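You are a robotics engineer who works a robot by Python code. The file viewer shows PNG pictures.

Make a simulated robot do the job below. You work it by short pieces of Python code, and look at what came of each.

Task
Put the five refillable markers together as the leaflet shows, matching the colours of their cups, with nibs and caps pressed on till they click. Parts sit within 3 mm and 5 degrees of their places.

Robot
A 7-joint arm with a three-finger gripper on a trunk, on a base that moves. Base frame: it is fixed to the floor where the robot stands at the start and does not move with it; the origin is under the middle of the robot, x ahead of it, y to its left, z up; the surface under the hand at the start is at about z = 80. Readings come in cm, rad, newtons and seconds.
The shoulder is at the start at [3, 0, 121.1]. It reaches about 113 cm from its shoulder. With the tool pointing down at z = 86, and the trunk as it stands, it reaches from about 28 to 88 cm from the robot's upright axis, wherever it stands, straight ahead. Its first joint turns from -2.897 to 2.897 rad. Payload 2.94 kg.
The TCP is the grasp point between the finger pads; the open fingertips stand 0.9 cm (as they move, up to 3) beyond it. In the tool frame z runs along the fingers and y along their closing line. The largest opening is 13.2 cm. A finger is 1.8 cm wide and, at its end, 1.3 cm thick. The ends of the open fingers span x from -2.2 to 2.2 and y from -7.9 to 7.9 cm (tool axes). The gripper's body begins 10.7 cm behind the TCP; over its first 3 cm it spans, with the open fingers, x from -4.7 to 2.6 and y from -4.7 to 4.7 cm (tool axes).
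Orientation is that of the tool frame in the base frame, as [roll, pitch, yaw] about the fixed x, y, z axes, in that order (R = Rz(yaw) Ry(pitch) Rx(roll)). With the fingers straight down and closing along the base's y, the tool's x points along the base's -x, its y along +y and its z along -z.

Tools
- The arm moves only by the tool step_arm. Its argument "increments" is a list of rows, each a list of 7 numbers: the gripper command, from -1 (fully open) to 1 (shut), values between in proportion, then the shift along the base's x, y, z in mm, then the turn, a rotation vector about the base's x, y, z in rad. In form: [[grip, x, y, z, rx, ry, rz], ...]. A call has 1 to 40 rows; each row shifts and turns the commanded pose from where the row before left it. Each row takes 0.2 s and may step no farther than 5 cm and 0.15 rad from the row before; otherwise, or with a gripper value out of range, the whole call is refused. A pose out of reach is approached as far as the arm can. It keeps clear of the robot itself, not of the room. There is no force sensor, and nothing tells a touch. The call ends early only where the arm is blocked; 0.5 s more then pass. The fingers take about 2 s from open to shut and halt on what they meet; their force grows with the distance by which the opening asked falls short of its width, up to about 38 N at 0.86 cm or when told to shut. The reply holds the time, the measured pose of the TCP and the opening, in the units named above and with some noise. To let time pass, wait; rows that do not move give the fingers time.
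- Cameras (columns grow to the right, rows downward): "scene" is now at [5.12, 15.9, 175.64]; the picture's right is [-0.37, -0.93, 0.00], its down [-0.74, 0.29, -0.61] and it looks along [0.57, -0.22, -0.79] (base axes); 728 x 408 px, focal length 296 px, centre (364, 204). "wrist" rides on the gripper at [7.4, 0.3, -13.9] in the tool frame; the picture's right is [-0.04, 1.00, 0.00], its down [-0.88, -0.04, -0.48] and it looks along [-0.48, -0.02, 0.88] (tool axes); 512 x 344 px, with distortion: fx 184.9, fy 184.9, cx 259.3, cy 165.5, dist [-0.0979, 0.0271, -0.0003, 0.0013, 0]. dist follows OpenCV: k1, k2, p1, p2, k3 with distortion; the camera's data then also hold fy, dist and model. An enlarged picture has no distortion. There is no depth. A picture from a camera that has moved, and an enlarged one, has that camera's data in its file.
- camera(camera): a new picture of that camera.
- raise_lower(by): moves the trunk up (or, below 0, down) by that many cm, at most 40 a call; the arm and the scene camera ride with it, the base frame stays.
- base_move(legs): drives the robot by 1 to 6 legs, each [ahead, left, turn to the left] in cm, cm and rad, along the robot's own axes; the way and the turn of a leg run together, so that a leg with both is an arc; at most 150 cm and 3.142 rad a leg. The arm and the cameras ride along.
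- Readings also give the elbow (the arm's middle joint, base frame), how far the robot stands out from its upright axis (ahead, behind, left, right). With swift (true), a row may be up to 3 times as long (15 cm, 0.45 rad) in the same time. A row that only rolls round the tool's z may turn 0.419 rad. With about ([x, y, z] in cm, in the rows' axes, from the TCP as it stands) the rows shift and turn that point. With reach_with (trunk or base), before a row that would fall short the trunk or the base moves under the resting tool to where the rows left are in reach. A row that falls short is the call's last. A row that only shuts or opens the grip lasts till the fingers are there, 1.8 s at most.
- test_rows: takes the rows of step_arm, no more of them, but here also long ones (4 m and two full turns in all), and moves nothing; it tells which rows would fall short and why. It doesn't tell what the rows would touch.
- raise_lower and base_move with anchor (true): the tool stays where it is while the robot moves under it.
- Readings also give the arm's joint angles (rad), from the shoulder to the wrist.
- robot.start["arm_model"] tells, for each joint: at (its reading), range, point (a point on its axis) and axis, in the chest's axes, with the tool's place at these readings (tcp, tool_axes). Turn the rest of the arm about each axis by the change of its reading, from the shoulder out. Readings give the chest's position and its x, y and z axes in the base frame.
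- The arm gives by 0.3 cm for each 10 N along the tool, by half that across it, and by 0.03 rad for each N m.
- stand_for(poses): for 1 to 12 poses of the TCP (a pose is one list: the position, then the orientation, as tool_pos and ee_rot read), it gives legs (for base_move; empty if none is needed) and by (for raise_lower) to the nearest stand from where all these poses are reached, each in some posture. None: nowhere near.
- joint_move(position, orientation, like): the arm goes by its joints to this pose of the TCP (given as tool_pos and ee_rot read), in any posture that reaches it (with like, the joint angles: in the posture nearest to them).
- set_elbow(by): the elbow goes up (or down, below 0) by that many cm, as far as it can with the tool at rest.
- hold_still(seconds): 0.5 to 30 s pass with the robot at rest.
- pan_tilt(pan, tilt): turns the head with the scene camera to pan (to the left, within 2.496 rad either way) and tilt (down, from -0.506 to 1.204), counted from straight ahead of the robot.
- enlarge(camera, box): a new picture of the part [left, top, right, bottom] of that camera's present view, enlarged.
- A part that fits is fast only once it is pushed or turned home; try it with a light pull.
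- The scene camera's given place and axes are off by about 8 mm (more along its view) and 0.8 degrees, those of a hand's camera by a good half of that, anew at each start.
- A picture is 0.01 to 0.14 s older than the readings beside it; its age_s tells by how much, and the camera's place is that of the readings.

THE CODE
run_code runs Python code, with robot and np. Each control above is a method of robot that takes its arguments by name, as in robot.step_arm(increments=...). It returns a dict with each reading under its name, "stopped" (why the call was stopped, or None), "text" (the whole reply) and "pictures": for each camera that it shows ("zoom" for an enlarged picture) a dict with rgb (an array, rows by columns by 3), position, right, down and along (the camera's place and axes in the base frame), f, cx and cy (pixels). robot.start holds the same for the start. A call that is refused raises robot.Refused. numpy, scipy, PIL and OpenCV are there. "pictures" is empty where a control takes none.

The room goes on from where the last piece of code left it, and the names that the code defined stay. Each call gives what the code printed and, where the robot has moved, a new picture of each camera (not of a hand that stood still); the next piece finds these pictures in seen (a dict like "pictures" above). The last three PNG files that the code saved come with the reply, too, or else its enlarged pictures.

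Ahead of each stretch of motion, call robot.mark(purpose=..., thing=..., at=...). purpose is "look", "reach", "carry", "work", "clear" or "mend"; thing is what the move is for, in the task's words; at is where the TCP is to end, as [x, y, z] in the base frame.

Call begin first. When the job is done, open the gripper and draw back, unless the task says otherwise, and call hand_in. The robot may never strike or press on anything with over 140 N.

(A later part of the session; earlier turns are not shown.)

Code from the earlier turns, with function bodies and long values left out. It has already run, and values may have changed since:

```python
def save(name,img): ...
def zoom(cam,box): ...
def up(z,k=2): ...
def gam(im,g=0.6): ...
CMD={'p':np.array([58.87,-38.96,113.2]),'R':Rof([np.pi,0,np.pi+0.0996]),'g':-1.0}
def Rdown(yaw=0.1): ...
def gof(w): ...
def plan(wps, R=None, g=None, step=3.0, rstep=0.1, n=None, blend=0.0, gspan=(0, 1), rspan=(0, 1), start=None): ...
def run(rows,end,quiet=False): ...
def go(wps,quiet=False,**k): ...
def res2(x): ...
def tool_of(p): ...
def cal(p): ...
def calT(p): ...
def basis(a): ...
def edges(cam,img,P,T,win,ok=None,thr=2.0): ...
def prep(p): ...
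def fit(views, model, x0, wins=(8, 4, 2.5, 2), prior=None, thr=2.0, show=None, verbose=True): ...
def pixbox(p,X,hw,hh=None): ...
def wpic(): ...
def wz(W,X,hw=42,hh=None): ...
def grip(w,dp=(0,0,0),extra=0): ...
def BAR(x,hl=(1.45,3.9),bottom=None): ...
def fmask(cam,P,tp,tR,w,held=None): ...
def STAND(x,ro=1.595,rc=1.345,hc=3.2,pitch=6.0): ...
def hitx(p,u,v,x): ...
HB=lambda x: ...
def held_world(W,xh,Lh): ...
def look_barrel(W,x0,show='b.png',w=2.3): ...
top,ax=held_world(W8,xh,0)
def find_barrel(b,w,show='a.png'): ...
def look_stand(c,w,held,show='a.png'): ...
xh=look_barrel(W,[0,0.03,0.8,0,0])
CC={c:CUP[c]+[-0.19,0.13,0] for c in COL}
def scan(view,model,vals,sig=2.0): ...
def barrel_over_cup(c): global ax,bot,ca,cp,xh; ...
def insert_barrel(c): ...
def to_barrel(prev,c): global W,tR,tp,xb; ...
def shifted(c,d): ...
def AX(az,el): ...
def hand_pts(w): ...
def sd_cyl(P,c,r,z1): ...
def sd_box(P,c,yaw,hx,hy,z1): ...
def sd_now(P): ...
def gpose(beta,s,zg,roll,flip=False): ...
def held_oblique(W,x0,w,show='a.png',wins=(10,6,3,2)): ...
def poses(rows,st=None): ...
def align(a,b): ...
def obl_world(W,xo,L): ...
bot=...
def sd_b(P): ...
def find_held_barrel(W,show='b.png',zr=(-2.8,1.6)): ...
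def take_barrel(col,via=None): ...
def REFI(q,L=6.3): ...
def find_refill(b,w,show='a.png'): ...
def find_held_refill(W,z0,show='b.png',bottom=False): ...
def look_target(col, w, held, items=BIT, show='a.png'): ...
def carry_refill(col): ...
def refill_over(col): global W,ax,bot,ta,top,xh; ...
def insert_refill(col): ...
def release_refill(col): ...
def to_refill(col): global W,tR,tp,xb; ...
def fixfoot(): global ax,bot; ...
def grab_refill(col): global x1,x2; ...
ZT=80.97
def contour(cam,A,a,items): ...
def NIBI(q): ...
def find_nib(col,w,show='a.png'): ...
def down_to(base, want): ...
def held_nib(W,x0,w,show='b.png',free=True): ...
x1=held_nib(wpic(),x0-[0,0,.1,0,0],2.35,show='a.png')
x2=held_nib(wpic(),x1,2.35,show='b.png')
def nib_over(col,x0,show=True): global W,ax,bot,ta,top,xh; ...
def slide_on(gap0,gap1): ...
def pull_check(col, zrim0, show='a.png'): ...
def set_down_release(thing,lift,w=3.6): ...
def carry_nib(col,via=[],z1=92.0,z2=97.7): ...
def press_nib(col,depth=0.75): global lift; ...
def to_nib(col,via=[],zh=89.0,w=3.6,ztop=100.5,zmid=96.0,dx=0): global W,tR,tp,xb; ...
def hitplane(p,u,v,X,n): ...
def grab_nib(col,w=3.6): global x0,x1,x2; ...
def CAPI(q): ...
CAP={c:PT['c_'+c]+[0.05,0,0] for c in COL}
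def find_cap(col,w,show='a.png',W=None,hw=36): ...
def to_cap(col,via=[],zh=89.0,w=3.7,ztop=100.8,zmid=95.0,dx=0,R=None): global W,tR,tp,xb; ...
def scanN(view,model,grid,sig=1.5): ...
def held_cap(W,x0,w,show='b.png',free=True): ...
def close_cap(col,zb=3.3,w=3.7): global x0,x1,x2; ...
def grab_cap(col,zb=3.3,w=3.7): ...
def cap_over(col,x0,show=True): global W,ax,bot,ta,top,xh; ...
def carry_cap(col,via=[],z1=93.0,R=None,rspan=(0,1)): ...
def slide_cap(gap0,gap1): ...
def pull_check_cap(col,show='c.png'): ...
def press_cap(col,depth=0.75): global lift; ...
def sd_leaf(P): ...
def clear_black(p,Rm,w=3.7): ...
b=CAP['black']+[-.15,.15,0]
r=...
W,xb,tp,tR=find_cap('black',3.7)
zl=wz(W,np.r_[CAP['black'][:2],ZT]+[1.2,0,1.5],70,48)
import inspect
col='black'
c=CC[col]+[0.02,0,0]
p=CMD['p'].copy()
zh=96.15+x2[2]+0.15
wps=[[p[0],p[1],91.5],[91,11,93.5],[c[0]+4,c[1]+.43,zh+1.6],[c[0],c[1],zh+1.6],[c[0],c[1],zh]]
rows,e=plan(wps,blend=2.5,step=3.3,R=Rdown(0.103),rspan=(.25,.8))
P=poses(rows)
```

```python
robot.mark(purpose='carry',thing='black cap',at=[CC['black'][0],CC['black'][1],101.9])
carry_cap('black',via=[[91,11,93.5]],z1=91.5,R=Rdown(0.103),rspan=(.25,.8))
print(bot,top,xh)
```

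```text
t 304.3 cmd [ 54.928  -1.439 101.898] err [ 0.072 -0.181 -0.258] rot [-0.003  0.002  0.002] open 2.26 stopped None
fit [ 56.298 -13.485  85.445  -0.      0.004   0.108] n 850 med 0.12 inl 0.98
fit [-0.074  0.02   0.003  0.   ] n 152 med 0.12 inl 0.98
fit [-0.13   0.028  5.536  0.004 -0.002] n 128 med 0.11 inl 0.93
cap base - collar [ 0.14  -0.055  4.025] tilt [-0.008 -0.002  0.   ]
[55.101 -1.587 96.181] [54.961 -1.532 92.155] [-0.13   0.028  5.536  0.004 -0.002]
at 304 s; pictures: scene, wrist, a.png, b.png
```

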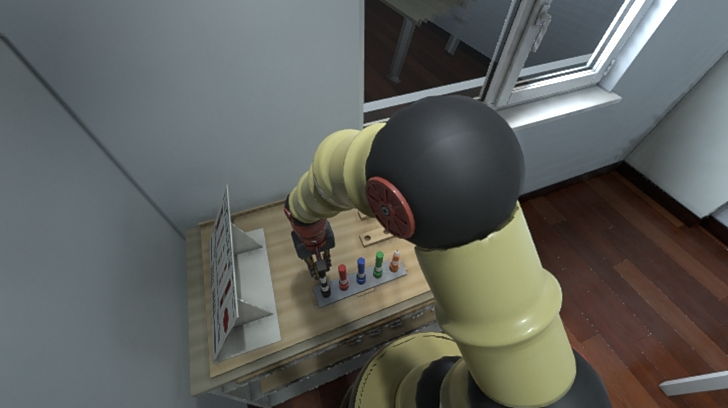

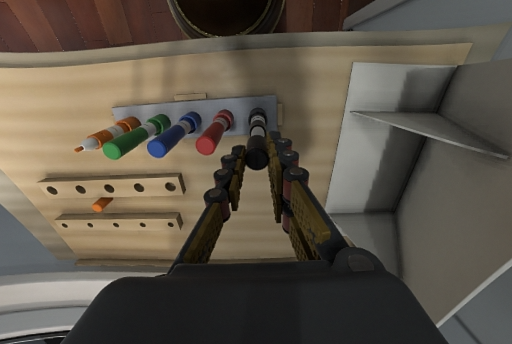

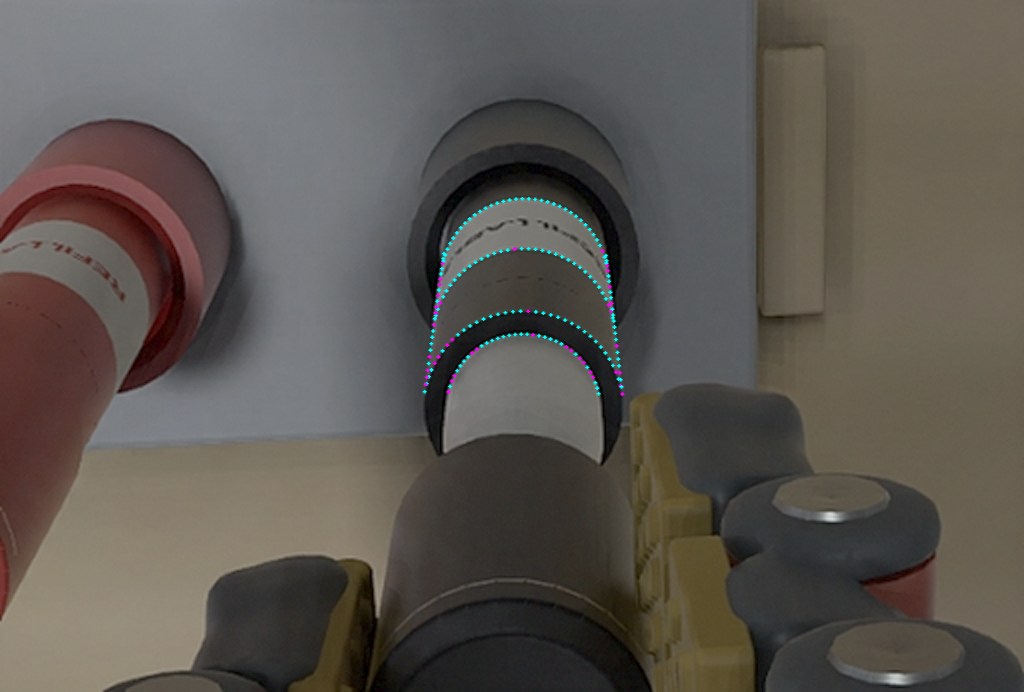

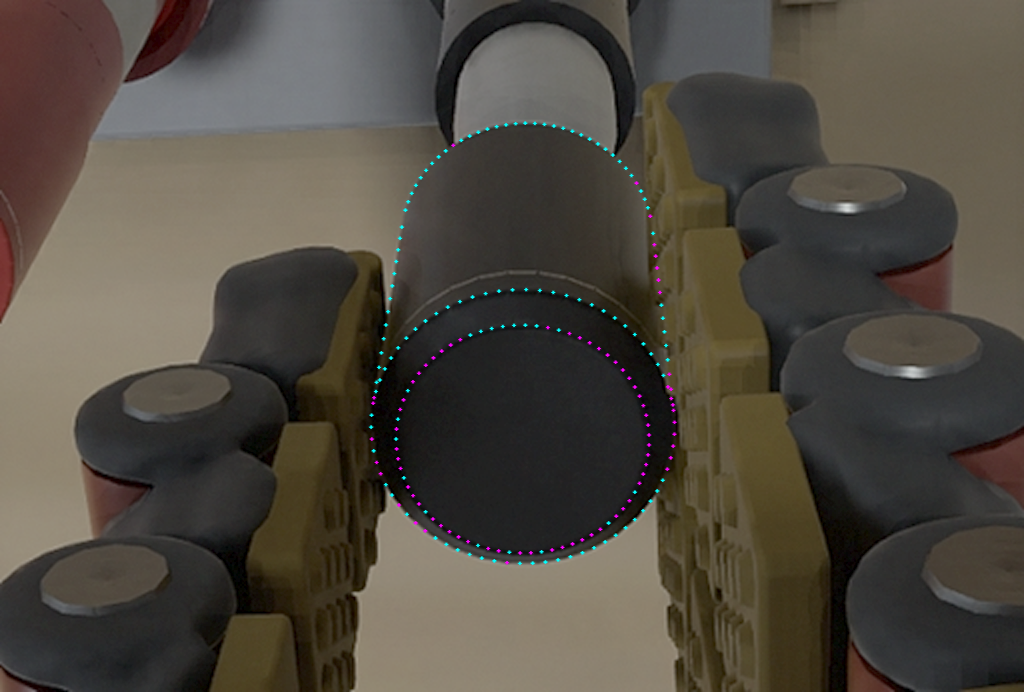

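```python
ok=press_cap('black');print(ok,lift)
```

```text
t 306.1 cmd [54.788 -1.383 98.323] err [ 0.032 -0.127 -0.193] rot [-0.003 -0.     0.004] open 2.26 stopped None
fit [ 56.279 -13.501  85.419  -0.      0.002   0.109] n 782 med 0.12 inl 0.98
fit [-0.067  0.023  0.004  0.   ] n 94 med 0.09 inl 0.99
fit [-0.126  0.026  5.535  0.004 -0.002] n 116 med 0.13 inl 0.95
cap base - collar [-0.013  0.054  0.471] tilt [-0.009 -0.002  0.   ]
t 307.7 cmd [54.721 -1.437 97.102] err [ 0.289 -0.033  0.548] rot [-0.001 -0.     0.002] open 2.26 stopped None
fit [ 56.319 -13.547  85.431  -0.001   0.002   0.109] n 789 med 0.12 inl 0.98
fit [-0.03   0.006  0.008 -0.001] n 90 med 0.09 inl 0.97
fit [-0.112  0.024  5.536 -0.001 -0.002] n 116 med 0.14 inl 0.94
cap base - collar [ 0.014 -0.009 -0.033] tilt [-0.01  -0.002  0.   ]
t 308.9 cmd [54.801 -1.437 98.502] err [ 0.059 -0.203 -0.202] rot [ 0.001 -0.003  0.002] open 2.26 stopped None
fit [ 56.314 -13.501  85.286  -0.001   0.003   0.108] n 781 med 0.12 inl 0.99
fit [-0.111  0.026  5.528 -0.    -0.002] n 118 med 0.21 inl 0.9
fit [ 0.063  0.003 -0.002] n 101 med 0.18 inl 0.97
hand raised by 0.72; barrel left behind by 0.06
True 0.7227973846414608
at 309 s; pictures: scene, wrist, a.png, b.png, c.png
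```

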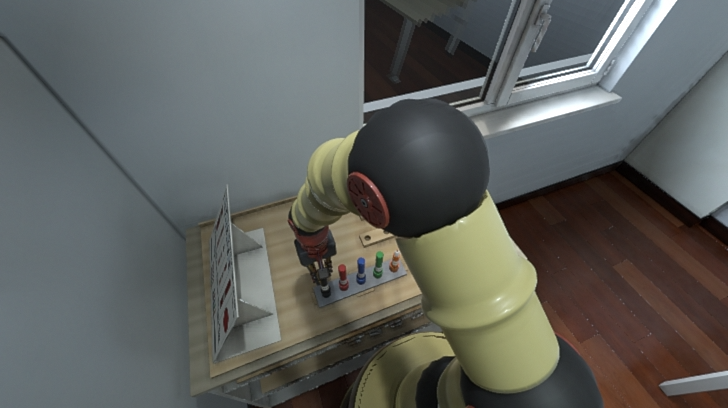

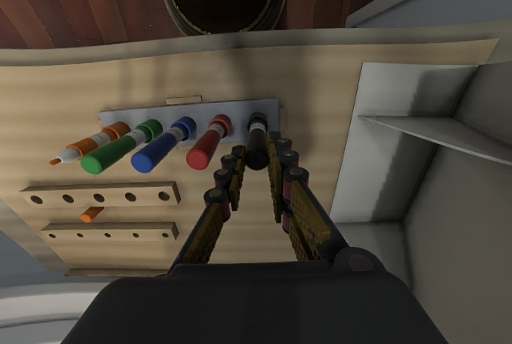

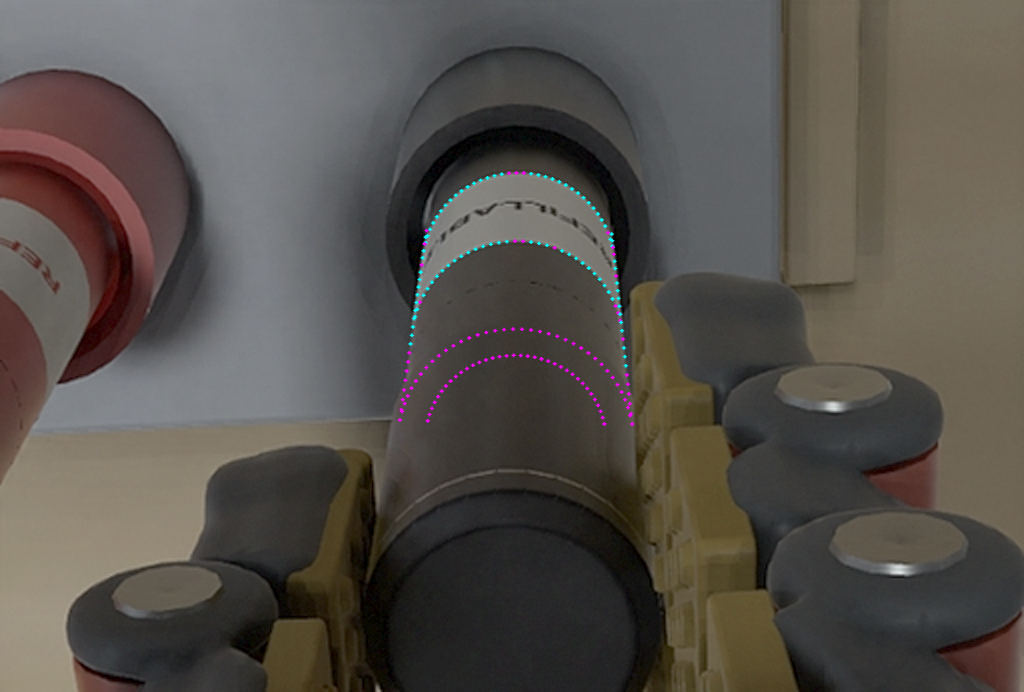

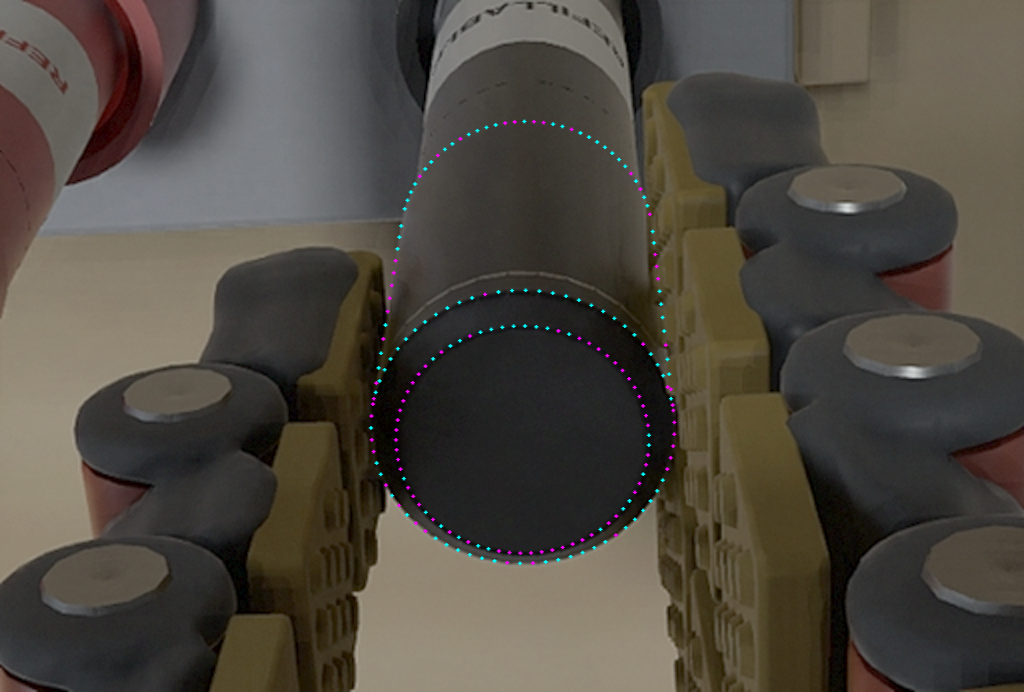

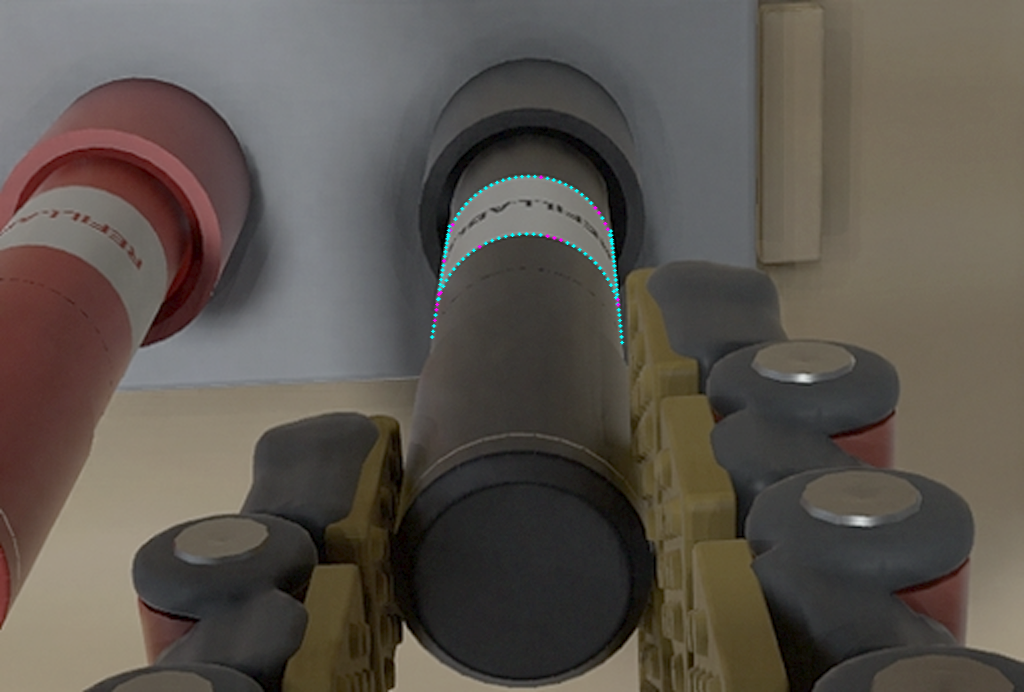

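```python
set_down_release('black cap',0.70,w=3.7)
print(CAP['orange'])
to_cap('orange',ztop=102.5,zmid=94.5,zh=89.5)
print(xb,tp)
```

```text
t 309.6 cmd [54.801 -1.437 97.802] err [-0.011 -0.273 -0.122] rot [-0.001  0.001  0.004] open 2.26 stopped None
t 310.6 cmd [54.801 -1.437 97.802] err [ 0.019 -0.173 -0.222] rot [-0.001  0.001  0.002] open 3.64 stopped None
[ 76.959 -37.914  84.944]
t 315.6 cmd [ 76.789 -37.764  89.5  ] err [-0.059 -0.186 -0.26 ] rot [0.    0.001 0.004] open 3.64 stopped None
fit [ 76.996 -37.88   81.091] n 134 med 0.16 inl 0.99
orange cap [ 76.996 -37.88   81.091] in tool [-0.08   0.004  8.283]
[ 76.996 -37.88   81.091] [ 76.908 -37.906  89.374]
at 316 s; pictures: scene, wrist, a.png
```

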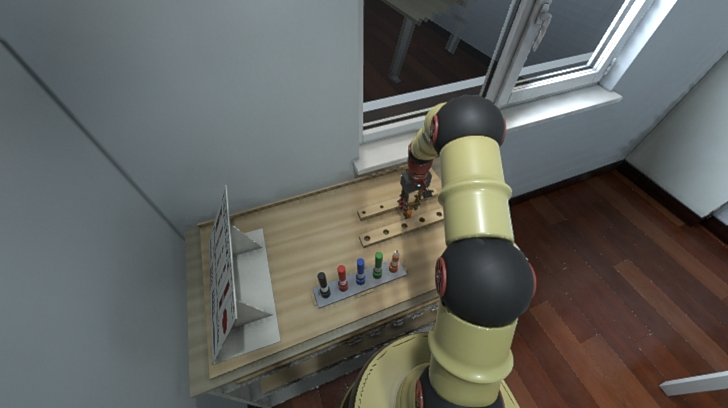

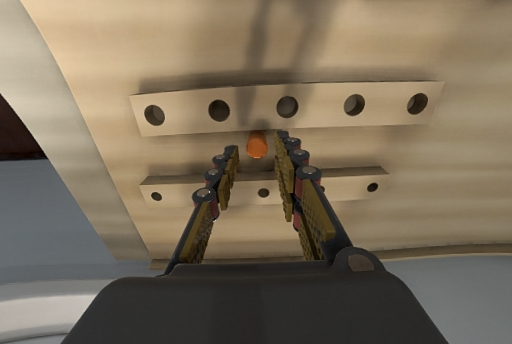

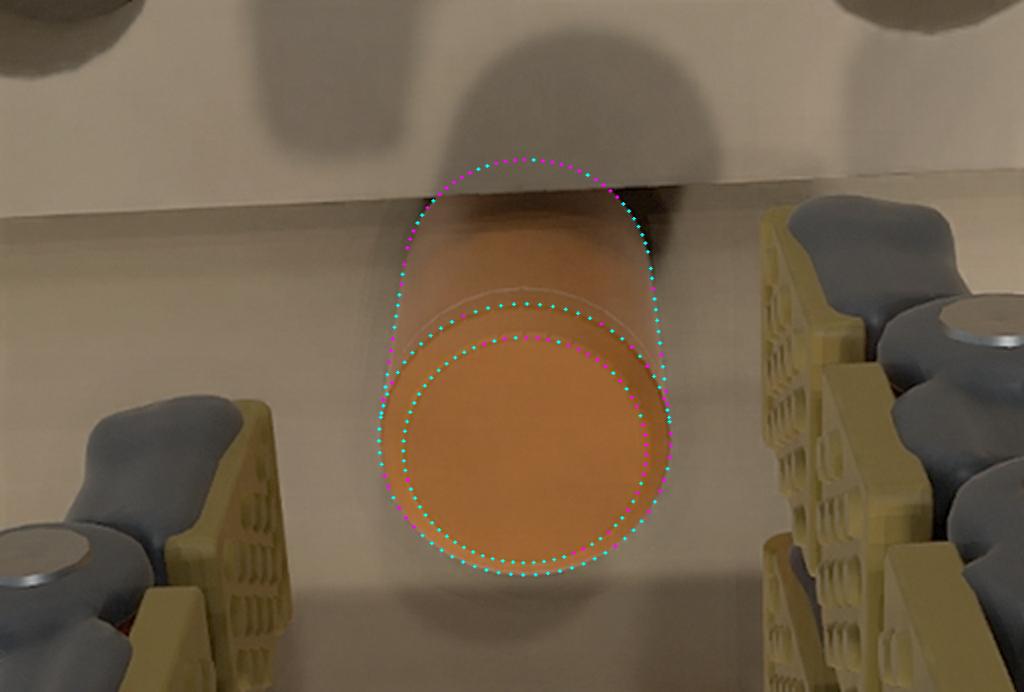

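```python
print(W.keys())
z=zoom('wrist',[120,60,460,210]);print({k:v for k,v in z.items() if k!='rgb'},z['rgb'].shape)
save(z['rgb'],'a.png') if False else None
```

```text
dict_keys(['position', 'right', 'down', 'along', 'f', 'cx', 'cy', 'fy', 'dist', 'model', 'age_s', 'rgb'])
{'position': array([ 69.68, -38.31, 103.34]), 'right': array([-0.064,  0.998,  0.001]), 'down': array([0.877, 0.056, 0.476]), 'along': array([ 0.475,  0.032, -0.879]), 'f': 256.2, 'cx': 208.7, 'cy': 218.8, 'age_s': 0.024} (346, 512, 3)
at 316 s; pictures: 738_zoom.png
```

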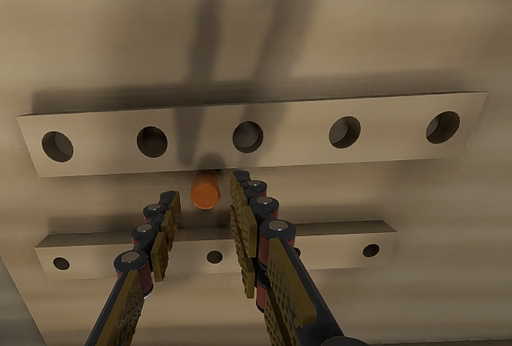

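```python
c=cal(z)
def ray(c,u,v):
    d=c['along']+(u-c['cx'])/c['f']*c['right']+(v-c['cy'])/c['f']*c['down'];return d
def atz(c,u,v,zz):
    d=ray(c,u,v);return c['position']+d*(zz-c['position'][2])/d[2]
for zz in (83.0,83.2,83.5):
    E=[atz(c,u,v,zz) for u,v in [(39,178),(190,171),(230,169),(459,156)]]
    Hs=[atz(c,u,v,zz) for u,v in [(57,146),(152,141.5),(248,136.5),(344.5,132),(443,127)]]
    print(zz,[np.round(tR.T@(e-tp),2) for e in E]);print('  holes',np.round(Hs,2).tolist(),np.linalg.norm(Hs[0]-Hs[-1])/4)
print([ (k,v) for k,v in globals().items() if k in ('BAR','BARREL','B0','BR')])
```

```text
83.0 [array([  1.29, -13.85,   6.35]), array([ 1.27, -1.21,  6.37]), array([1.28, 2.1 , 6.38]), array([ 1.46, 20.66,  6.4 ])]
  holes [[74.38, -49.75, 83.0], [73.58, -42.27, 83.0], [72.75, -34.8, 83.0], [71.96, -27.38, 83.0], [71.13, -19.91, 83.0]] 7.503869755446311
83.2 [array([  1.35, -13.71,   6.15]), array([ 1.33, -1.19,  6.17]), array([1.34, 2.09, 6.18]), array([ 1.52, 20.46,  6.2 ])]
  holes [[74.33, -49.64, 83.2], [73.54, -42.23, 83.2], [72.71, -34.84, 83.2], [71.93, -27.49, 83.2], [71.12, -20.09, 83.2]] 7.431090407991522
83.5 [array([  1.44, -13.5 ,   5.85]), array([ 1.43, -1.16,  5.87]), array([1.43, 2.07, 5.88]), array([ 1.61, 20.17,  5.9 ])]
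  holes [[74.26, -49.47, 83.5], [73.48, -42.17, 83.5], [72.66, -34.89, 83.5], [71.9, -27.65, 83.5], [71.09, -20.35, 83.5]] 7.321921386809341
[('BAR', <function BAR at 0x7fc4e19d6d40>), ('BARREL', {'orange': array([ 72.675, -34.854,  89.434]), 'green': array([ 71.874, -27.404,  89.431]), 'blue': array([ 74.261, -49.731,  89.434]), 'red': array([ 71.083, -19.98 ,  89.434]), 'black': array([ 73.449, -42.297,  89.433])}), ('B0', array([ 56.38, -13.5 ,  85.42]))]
at 316 s; pictures: none, as the robot has not moved
```

```python
down_to(xb,[-0.09,0.03,5.42])
x0=held_cap(wpic(),[-0.09,0.03,5.45],3.7,free=False,show='a.png');print(x0)
```

```text
t 316.5 cmd [ 76.785 -37.786  86.637] err [-0.045 -0.154 -0.157] rot [0.    0.002 0.002] open 3.64 stopped None
fit [-0.093  0.012  5.411  0.002  0.002] n 141 med 0.18 inl 0.99
[-0.093  0.012  5.411  0.002  0.002]
at 316 s; pictures: scene, wrist, a.png
```

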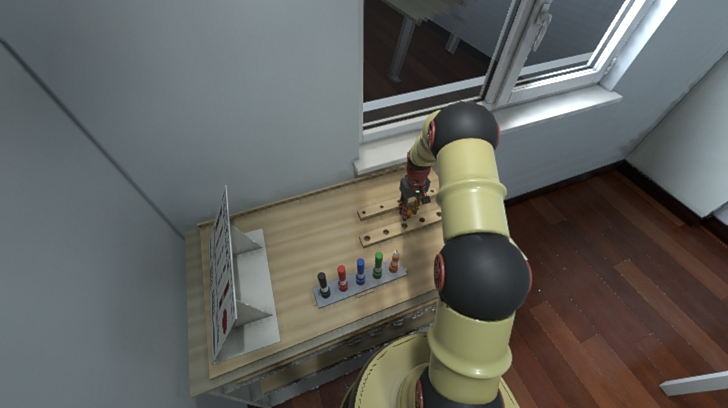

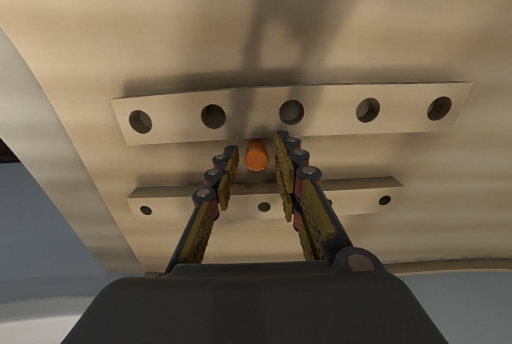

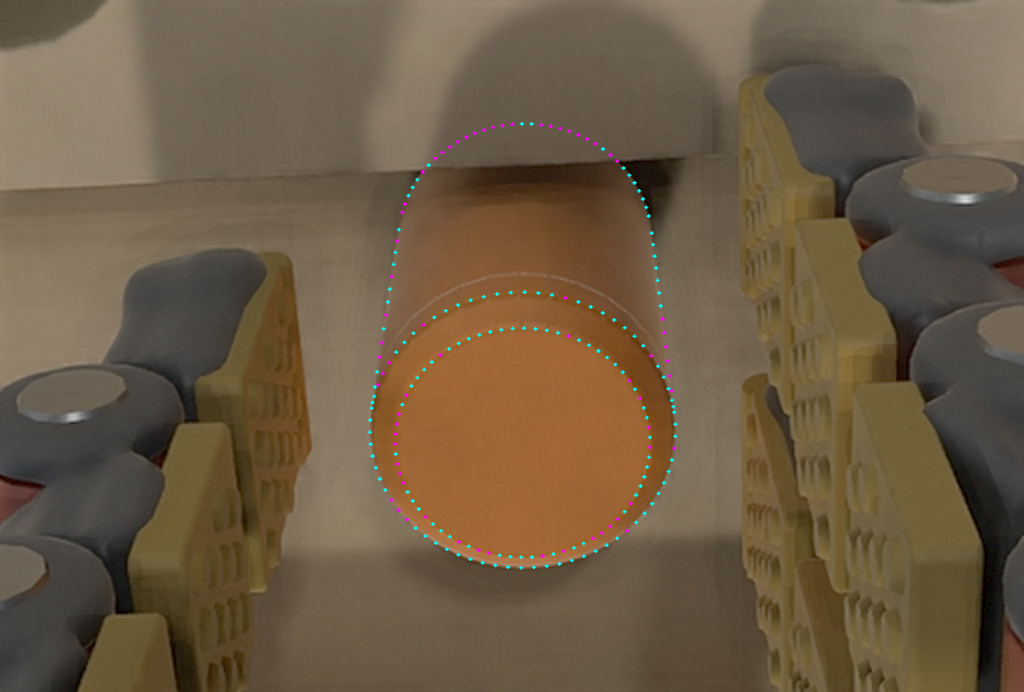

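```python
close_cap('orange',5.42,3.7);print(x1,x2)
```

```text
fit [-0.094  0.015  5.41   0.003  0.001] n 129 med 0.19 inl 0.98
t 317.9 cmd [ 76.785 -37.786  86.637] err [-0.055 -0.254 -0.227] rot [0.004 0.004 0.001] open 2.3 stopped None
fit [-0.109  0.034  5.368  0.001  0.004] n 130 med 0.16 inl 0.94
t 318.8 cmd [ 76.785 -37.786  87.137] err [ 0.045 -0.174 -0.257] rot [0.004 0.004 0.001] open 2.3 stopped None
fit [-0.111  0.032  5.37   0.001  0.005] n 129 med 0.14 inl 1.0
[-0.109  0.034  5.368  0.001  0.004] [-0.111  0.032  5.37   0.001  0.005]
at 319 s; pictures: scene, wrist, a.png, b.png, c.png
```

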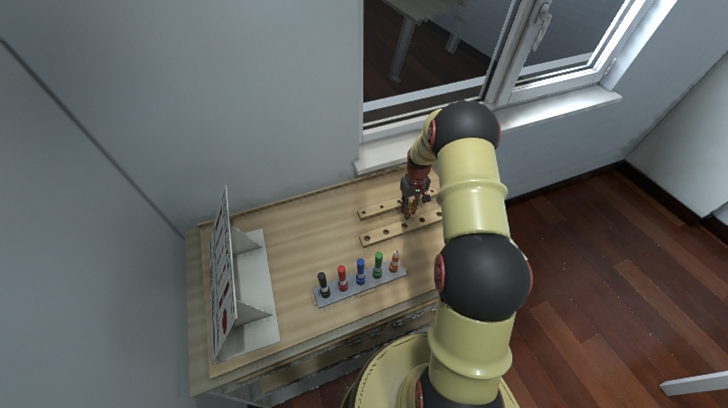

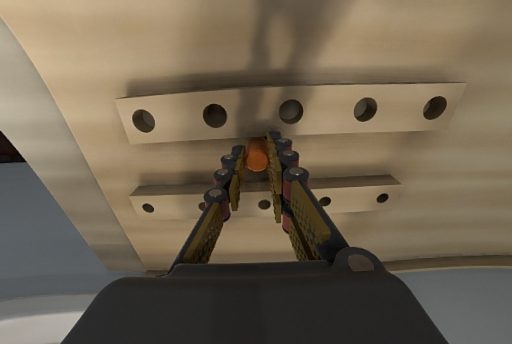

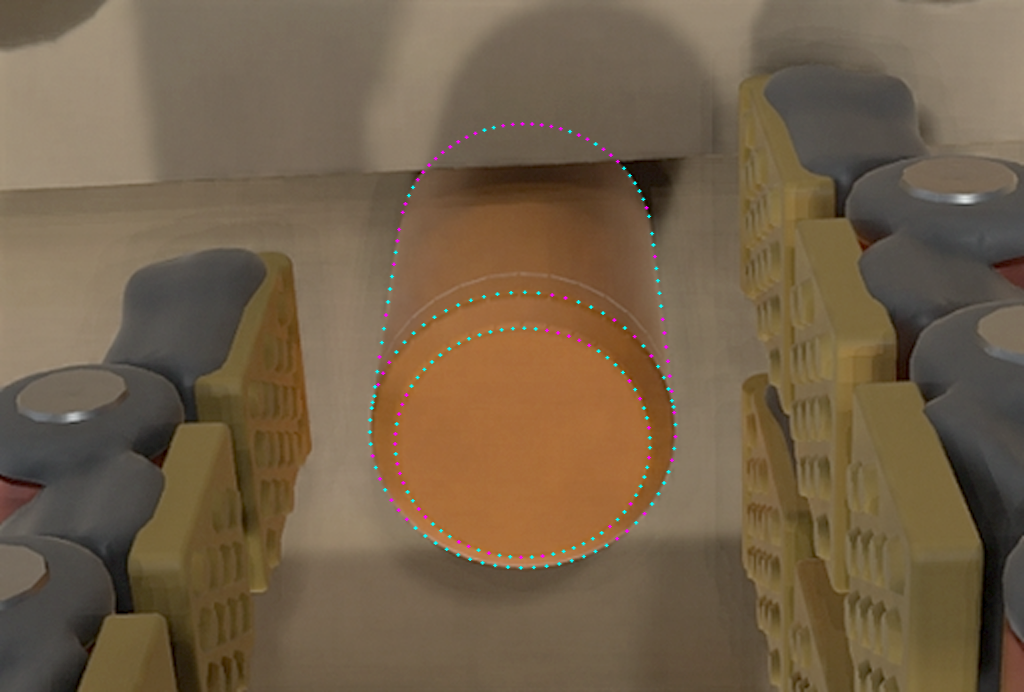

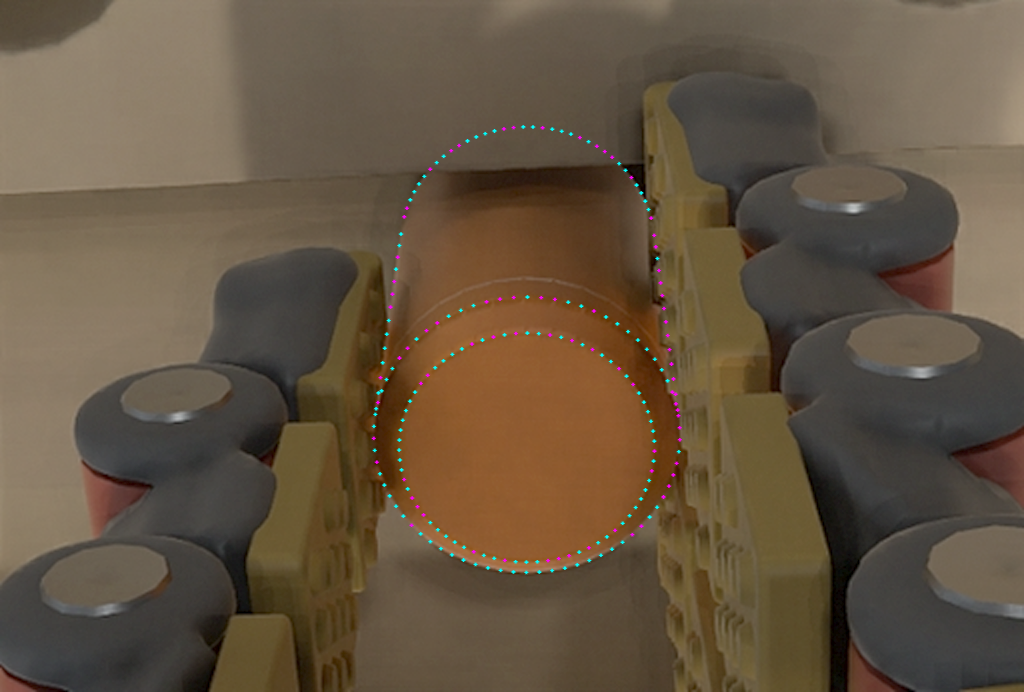

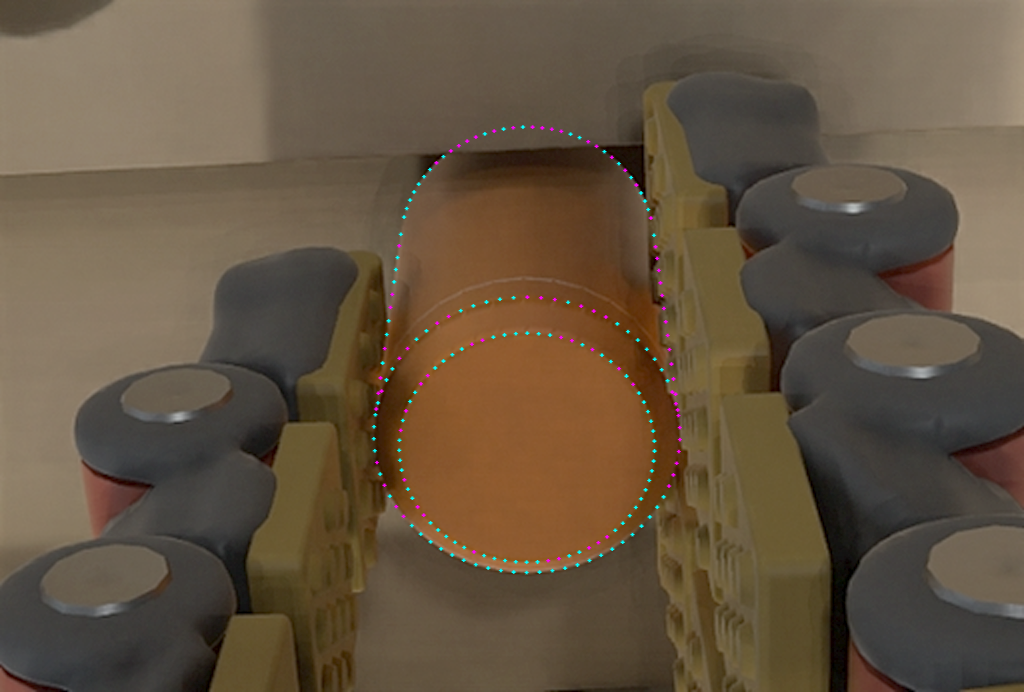

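```python
carry_cap('orange',z1=94.0);print(bot,top,xh)
```

```text
t 322.4 cmd [ 57.492 -25.301 101.67 ] err [ 0.068 -0.189 -0.21 ] rot [0.004 0.004 0.003] open 2.3 stopped None
fit [ 56.277 -13.497  85.49    0.      0.002   0.106] n 774 med 0.12 inl 0.99
fit [-0.103  0.001  0.001  0.001] n 162 med 0.1 inl 1.0
fit [-0.111  0.036  5.373  0.001  0.003] n 154 med 0.19 inl 0.99
cap base - collar [ 0.184 -0.059  3.958] tilt [-0.003 -0.001  0.   ]
[ 57.641 -25.487  96.153] [ 57.457 -25.428  92.196] [-0.111  0.036  5.373  0.001  0.003]
at 322 s; pictures: scene, wrist, a.png, b.png
```

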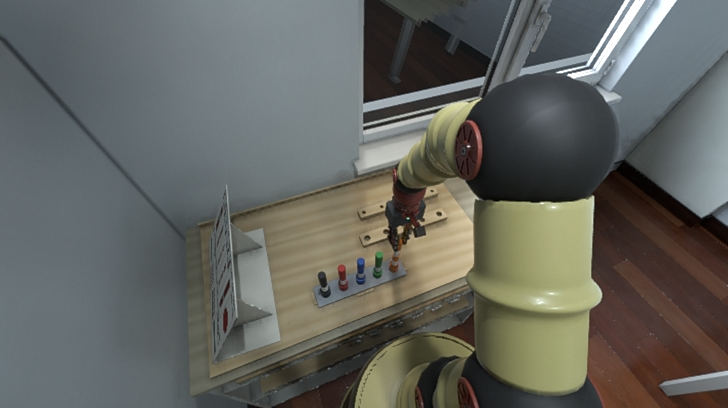

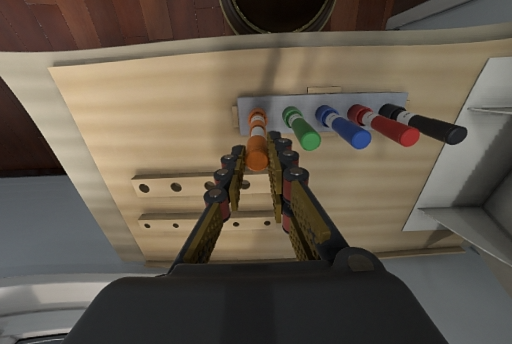

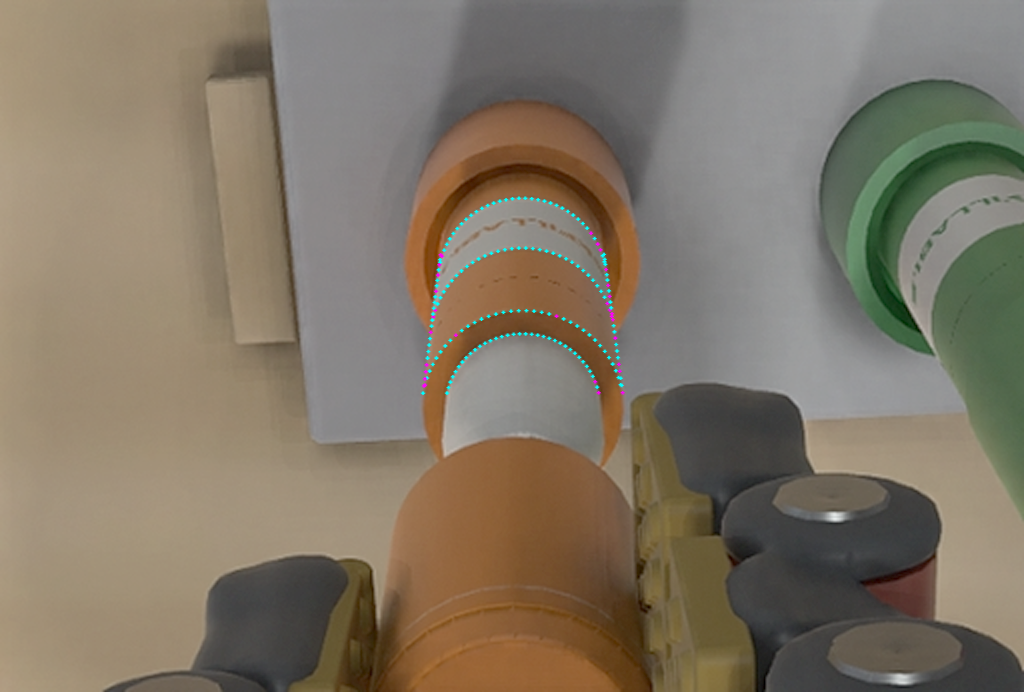

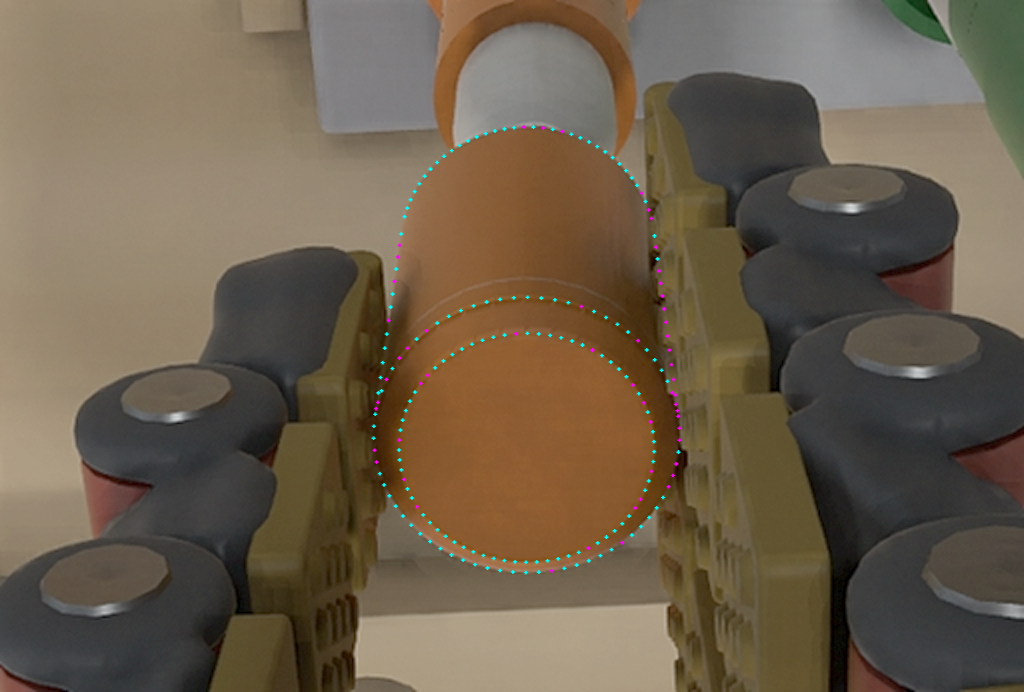

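```python
ok=press_cap('orange');print(ok,lift)
```

```text
t 324.2 cmd [ 57.307 -25.243  98.163] err [-0.037 -0.157 -0.283] rot [0.002 0.002 0.001] open 2.3 stopped None
fit [ 56.345 -13.447  85.466   0.      0.002   0.106] n 772 med 0.11 inl 0.98
fit [-0.166  0.015 -0.01   0.005] n 88 med 0.09 inl 0.95
fit [-0.115  0.033  5.389 -0.     0.004] n 129 med 0.26 inl 0.99
cap base - collar [-0.07   0.021  0.436] tilt [ 0.01  -0.003  0.   ]
t 325.6 cmd [ 57.297 -25.264  96.977] err [ 0.223 -0.156  0.573] rot [0.003 0.    0.003] open 2.3 stopped None
fit [ 56.38  -13.512  85.474   0.      0.002   0.106] n 773 med 0.1 inl 0.99
fit [-0.048  0.     0.004  0.004] n 86 med 0.09 inl 0.99
fit [-0.11   0.038  5.384 -0.001  0.003] n 128 med 0.34 inl 0.97
cap base - collar [-0.011  0.007  0.034] tilt [-0.008 -0.002  0.   ]
t 326.7 cmd [ 57.377 -25.264  98.377] err [ 0.063 -0.276 -0.187] rot [0.002 0.002 0.005] open 2.3 stopped None
fit [ 56.299 -13.63   85.422  -0.      0.002   0.108] n 761 med 0.1 inl 0.99
fit [-0.104  0.034  5.372 -0.001  0.004] n 125 med 0.22 inl 0.98
fit [ 0.008 -0.004 -0.001] n 101 med 0.09 inl 0.98
hand raised by 0.74; barrel left behind by 0.01
True 0.7414876116698759
at 327 s; pictures: scene, wrist, a.png, b.png, c.png
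```

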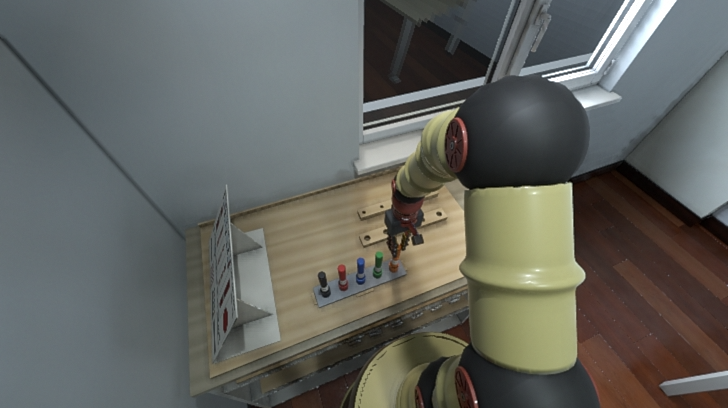

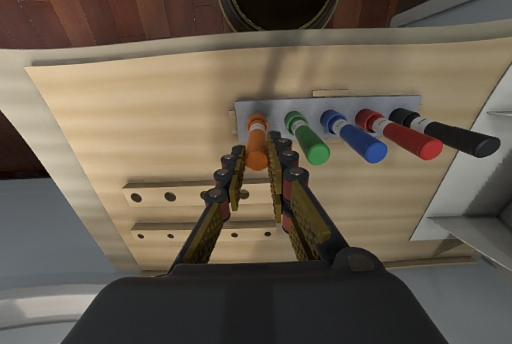

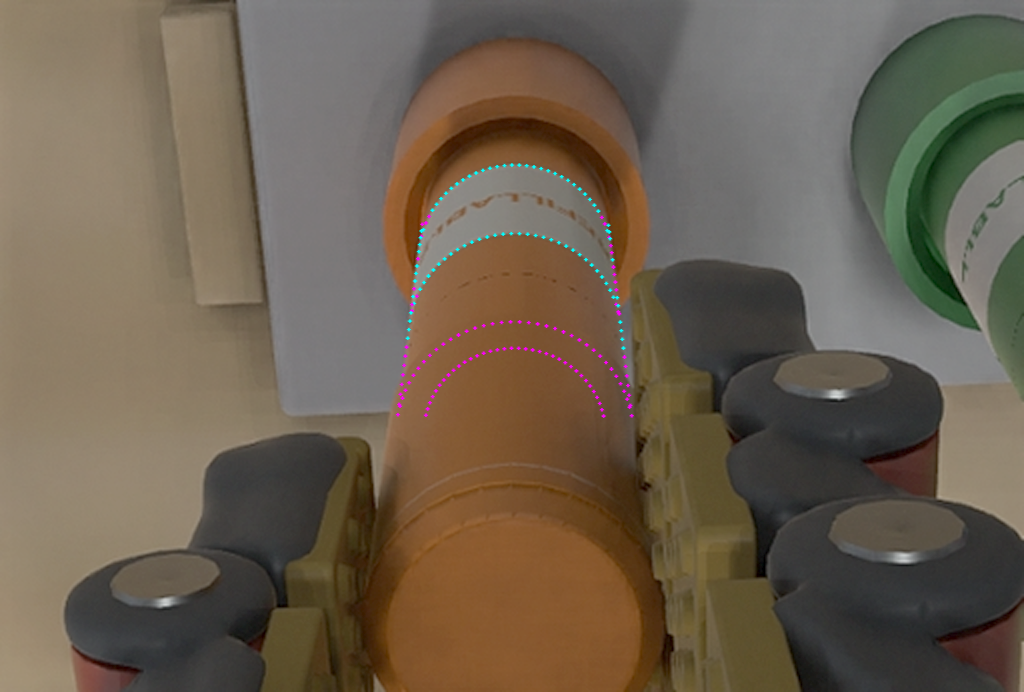

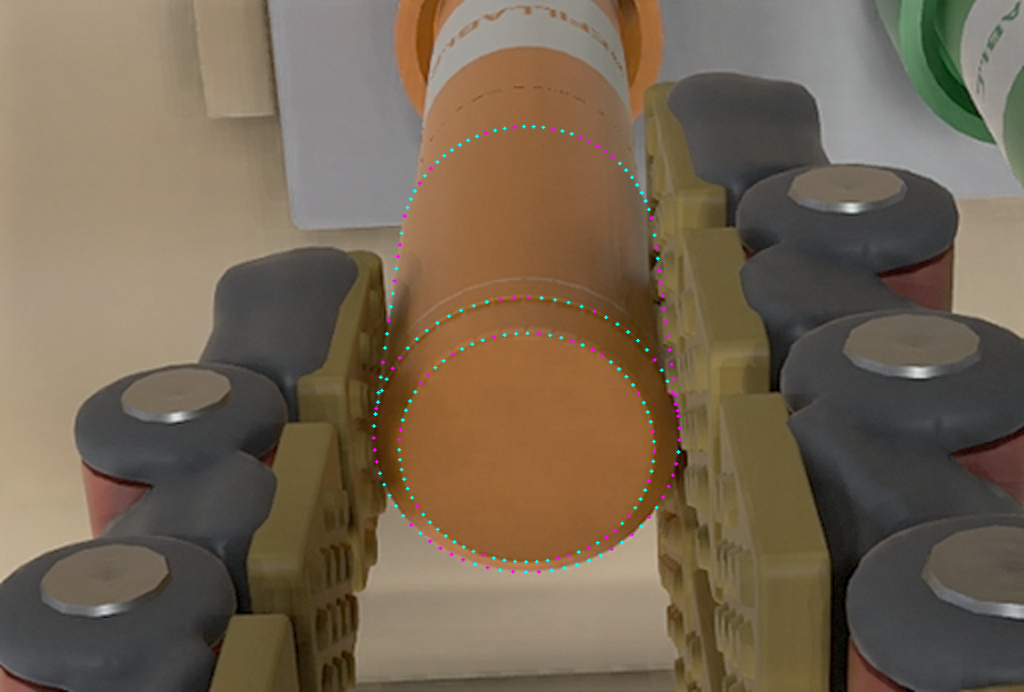

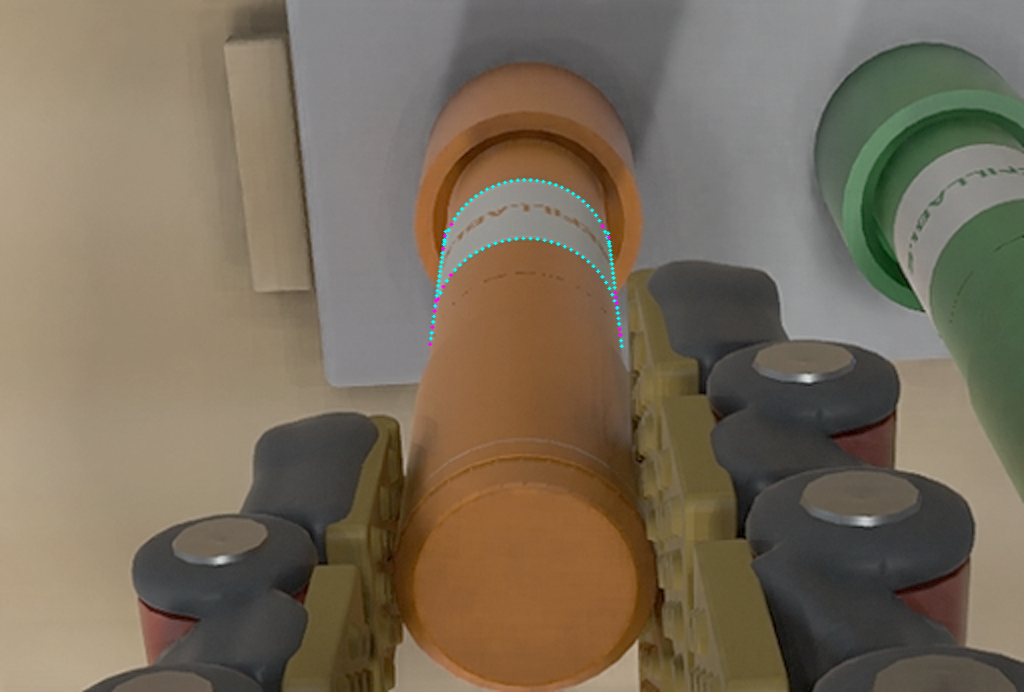

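```python
go([CMD['p']-[0,0,0.74]],n=2)
p=CMD['p'].copy();end=np.array([53.0,-27.5,110.0])
robot.mark(purpose='clear',thing='orange marker',at=list(end))
run([[gof(3.7),0,0,0,0,0,0]],{'g':gof(3.7)})
go([[p[0],p[1],103.5],end],blend=2.5,step=2.5,g=-1.0,gspan=(0.35,1.0))
```

```text
t 327.5 cmd [ 57.377 -25.264  97.637] err [-0.077 -0.196 -0.227] rot [0.004 0.002 0.005] open 2.3 stopped None
t 328.5 cmd [ 57.377 -25.264  97.637] err [ 0.113 -0.216 -0.187] rot [0.001 0.003 0.005] open 3.63 stopped None
t 330.5 cmd [ 53.  -27.5 110. ] err [ 0.11 -0.23 -0.21] rot [-0.001  0.003 -0.001] open 13.22 stopped None
at 331 s; pictures: scene, wrist
```

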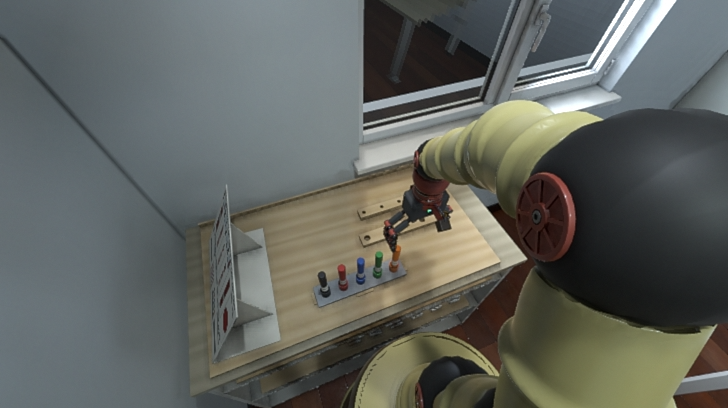

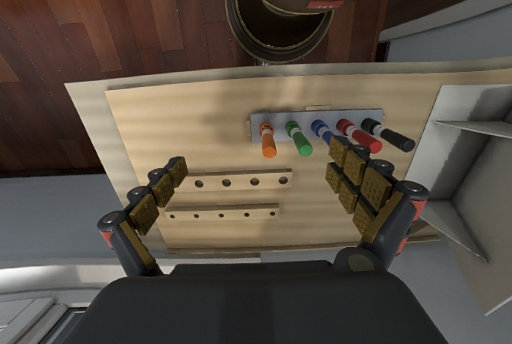

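```python
from PIL import Image, ImageDraw
def proj(c,X):
    d=np.array(X)-c['position'];zc=d@c['along']
    return np.stack([c['cx']+c['f']*(d@c['right'])/zc,c['cy']+c['f']*(d@c['down'])/zc],-1)
zs=zoom('scene',[300,232,420,312]);zw=zoom('wrist',[240,95,425,175])
for name,z in (('a.png',zs),('b.png',zw)):
    im=Image.fromarray(z['rgb']).resize((z['rgb'].shape[1]*2,z['rgb'].shape[0]*2),Image.LANCZOS)
    im.save(name)
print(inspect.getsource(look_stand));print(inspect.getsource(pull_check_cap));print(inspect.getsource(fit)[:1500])
st=robot.start['pictures']['scene'];Image.fromarray(st['rgb']).save('c.png')
```

```text
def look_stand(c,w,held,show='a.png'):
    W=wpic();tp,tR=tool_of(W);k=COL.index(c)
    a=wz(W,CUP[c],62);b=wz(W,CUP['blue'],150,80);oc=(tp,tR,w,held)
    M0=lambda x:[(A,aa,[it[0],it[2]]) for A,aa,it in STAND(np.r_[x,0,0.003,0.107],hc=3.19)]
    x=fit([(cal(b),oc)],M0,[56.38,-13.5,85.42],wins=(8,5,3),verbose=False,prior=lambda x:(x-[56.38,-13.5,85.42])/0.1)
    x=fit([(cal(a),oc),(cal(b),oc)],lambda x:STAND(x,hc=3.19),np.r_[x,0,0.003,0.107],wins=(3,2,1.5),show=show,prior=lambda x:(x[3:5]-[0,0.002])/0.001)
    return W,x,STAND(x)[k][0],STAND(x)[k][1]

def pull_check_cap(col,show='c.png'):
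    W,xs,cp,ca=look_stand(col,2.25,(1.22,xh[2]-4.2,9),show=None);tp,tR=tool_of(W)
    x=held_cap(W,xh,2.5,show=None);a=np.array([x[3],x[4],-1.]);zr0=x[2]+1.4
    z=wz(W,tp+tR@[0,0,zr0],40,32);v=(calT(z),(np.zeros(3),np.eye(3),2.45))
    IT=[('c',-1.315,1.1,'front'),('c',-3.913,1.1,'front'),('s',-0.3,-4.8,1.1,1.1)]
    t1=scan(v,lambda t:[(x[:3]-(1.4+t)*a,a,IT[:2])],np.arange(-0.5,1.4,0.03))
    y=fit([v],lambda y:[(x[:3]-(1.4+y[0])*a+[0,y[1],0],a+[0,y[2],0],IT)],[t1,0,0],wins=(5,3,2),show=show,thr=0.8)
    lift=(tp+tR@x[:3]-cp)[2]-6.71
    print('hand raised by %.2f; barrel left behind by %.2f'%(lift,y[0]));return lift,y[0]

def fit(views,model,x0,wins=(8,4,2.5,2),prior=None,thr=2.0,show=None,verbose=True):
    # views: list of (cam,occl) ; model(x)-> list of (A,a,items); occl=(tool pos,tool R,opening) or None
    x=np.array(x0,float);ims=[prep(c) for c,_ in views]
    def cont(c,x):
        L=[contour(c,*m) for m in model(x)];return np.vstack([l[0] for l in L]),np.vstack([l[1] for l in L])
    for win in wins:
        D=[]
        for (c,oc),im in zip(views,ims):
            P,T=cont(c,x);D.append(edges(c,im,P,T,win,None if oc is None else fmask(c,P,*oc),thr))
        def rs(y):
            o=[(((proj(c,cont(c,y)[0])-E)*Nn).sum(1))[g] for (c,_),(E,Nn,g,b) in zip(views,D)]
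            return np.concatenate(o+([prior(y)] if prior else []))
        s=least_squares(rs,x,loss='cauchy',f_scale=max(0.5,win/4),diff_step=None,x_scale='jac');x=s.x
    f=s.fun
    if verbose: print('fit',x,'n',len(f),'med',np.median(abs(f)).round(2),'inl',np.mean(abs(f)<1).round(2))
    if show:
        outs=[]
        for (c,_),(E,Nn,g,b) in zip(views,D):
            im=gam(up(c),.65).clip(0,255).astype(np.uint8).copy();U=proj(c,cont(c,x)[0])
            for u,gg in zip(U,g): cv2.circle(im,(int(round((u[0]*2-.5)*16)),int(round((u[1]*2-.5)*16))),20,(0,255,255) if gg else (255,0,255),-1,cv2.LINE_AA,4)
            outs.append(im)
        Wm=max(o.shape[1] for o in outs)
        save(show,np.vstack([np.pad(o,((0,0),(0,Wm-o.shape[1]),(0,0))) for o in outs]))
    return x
at 331 s; pictures: a.png, b.png, c.png
```

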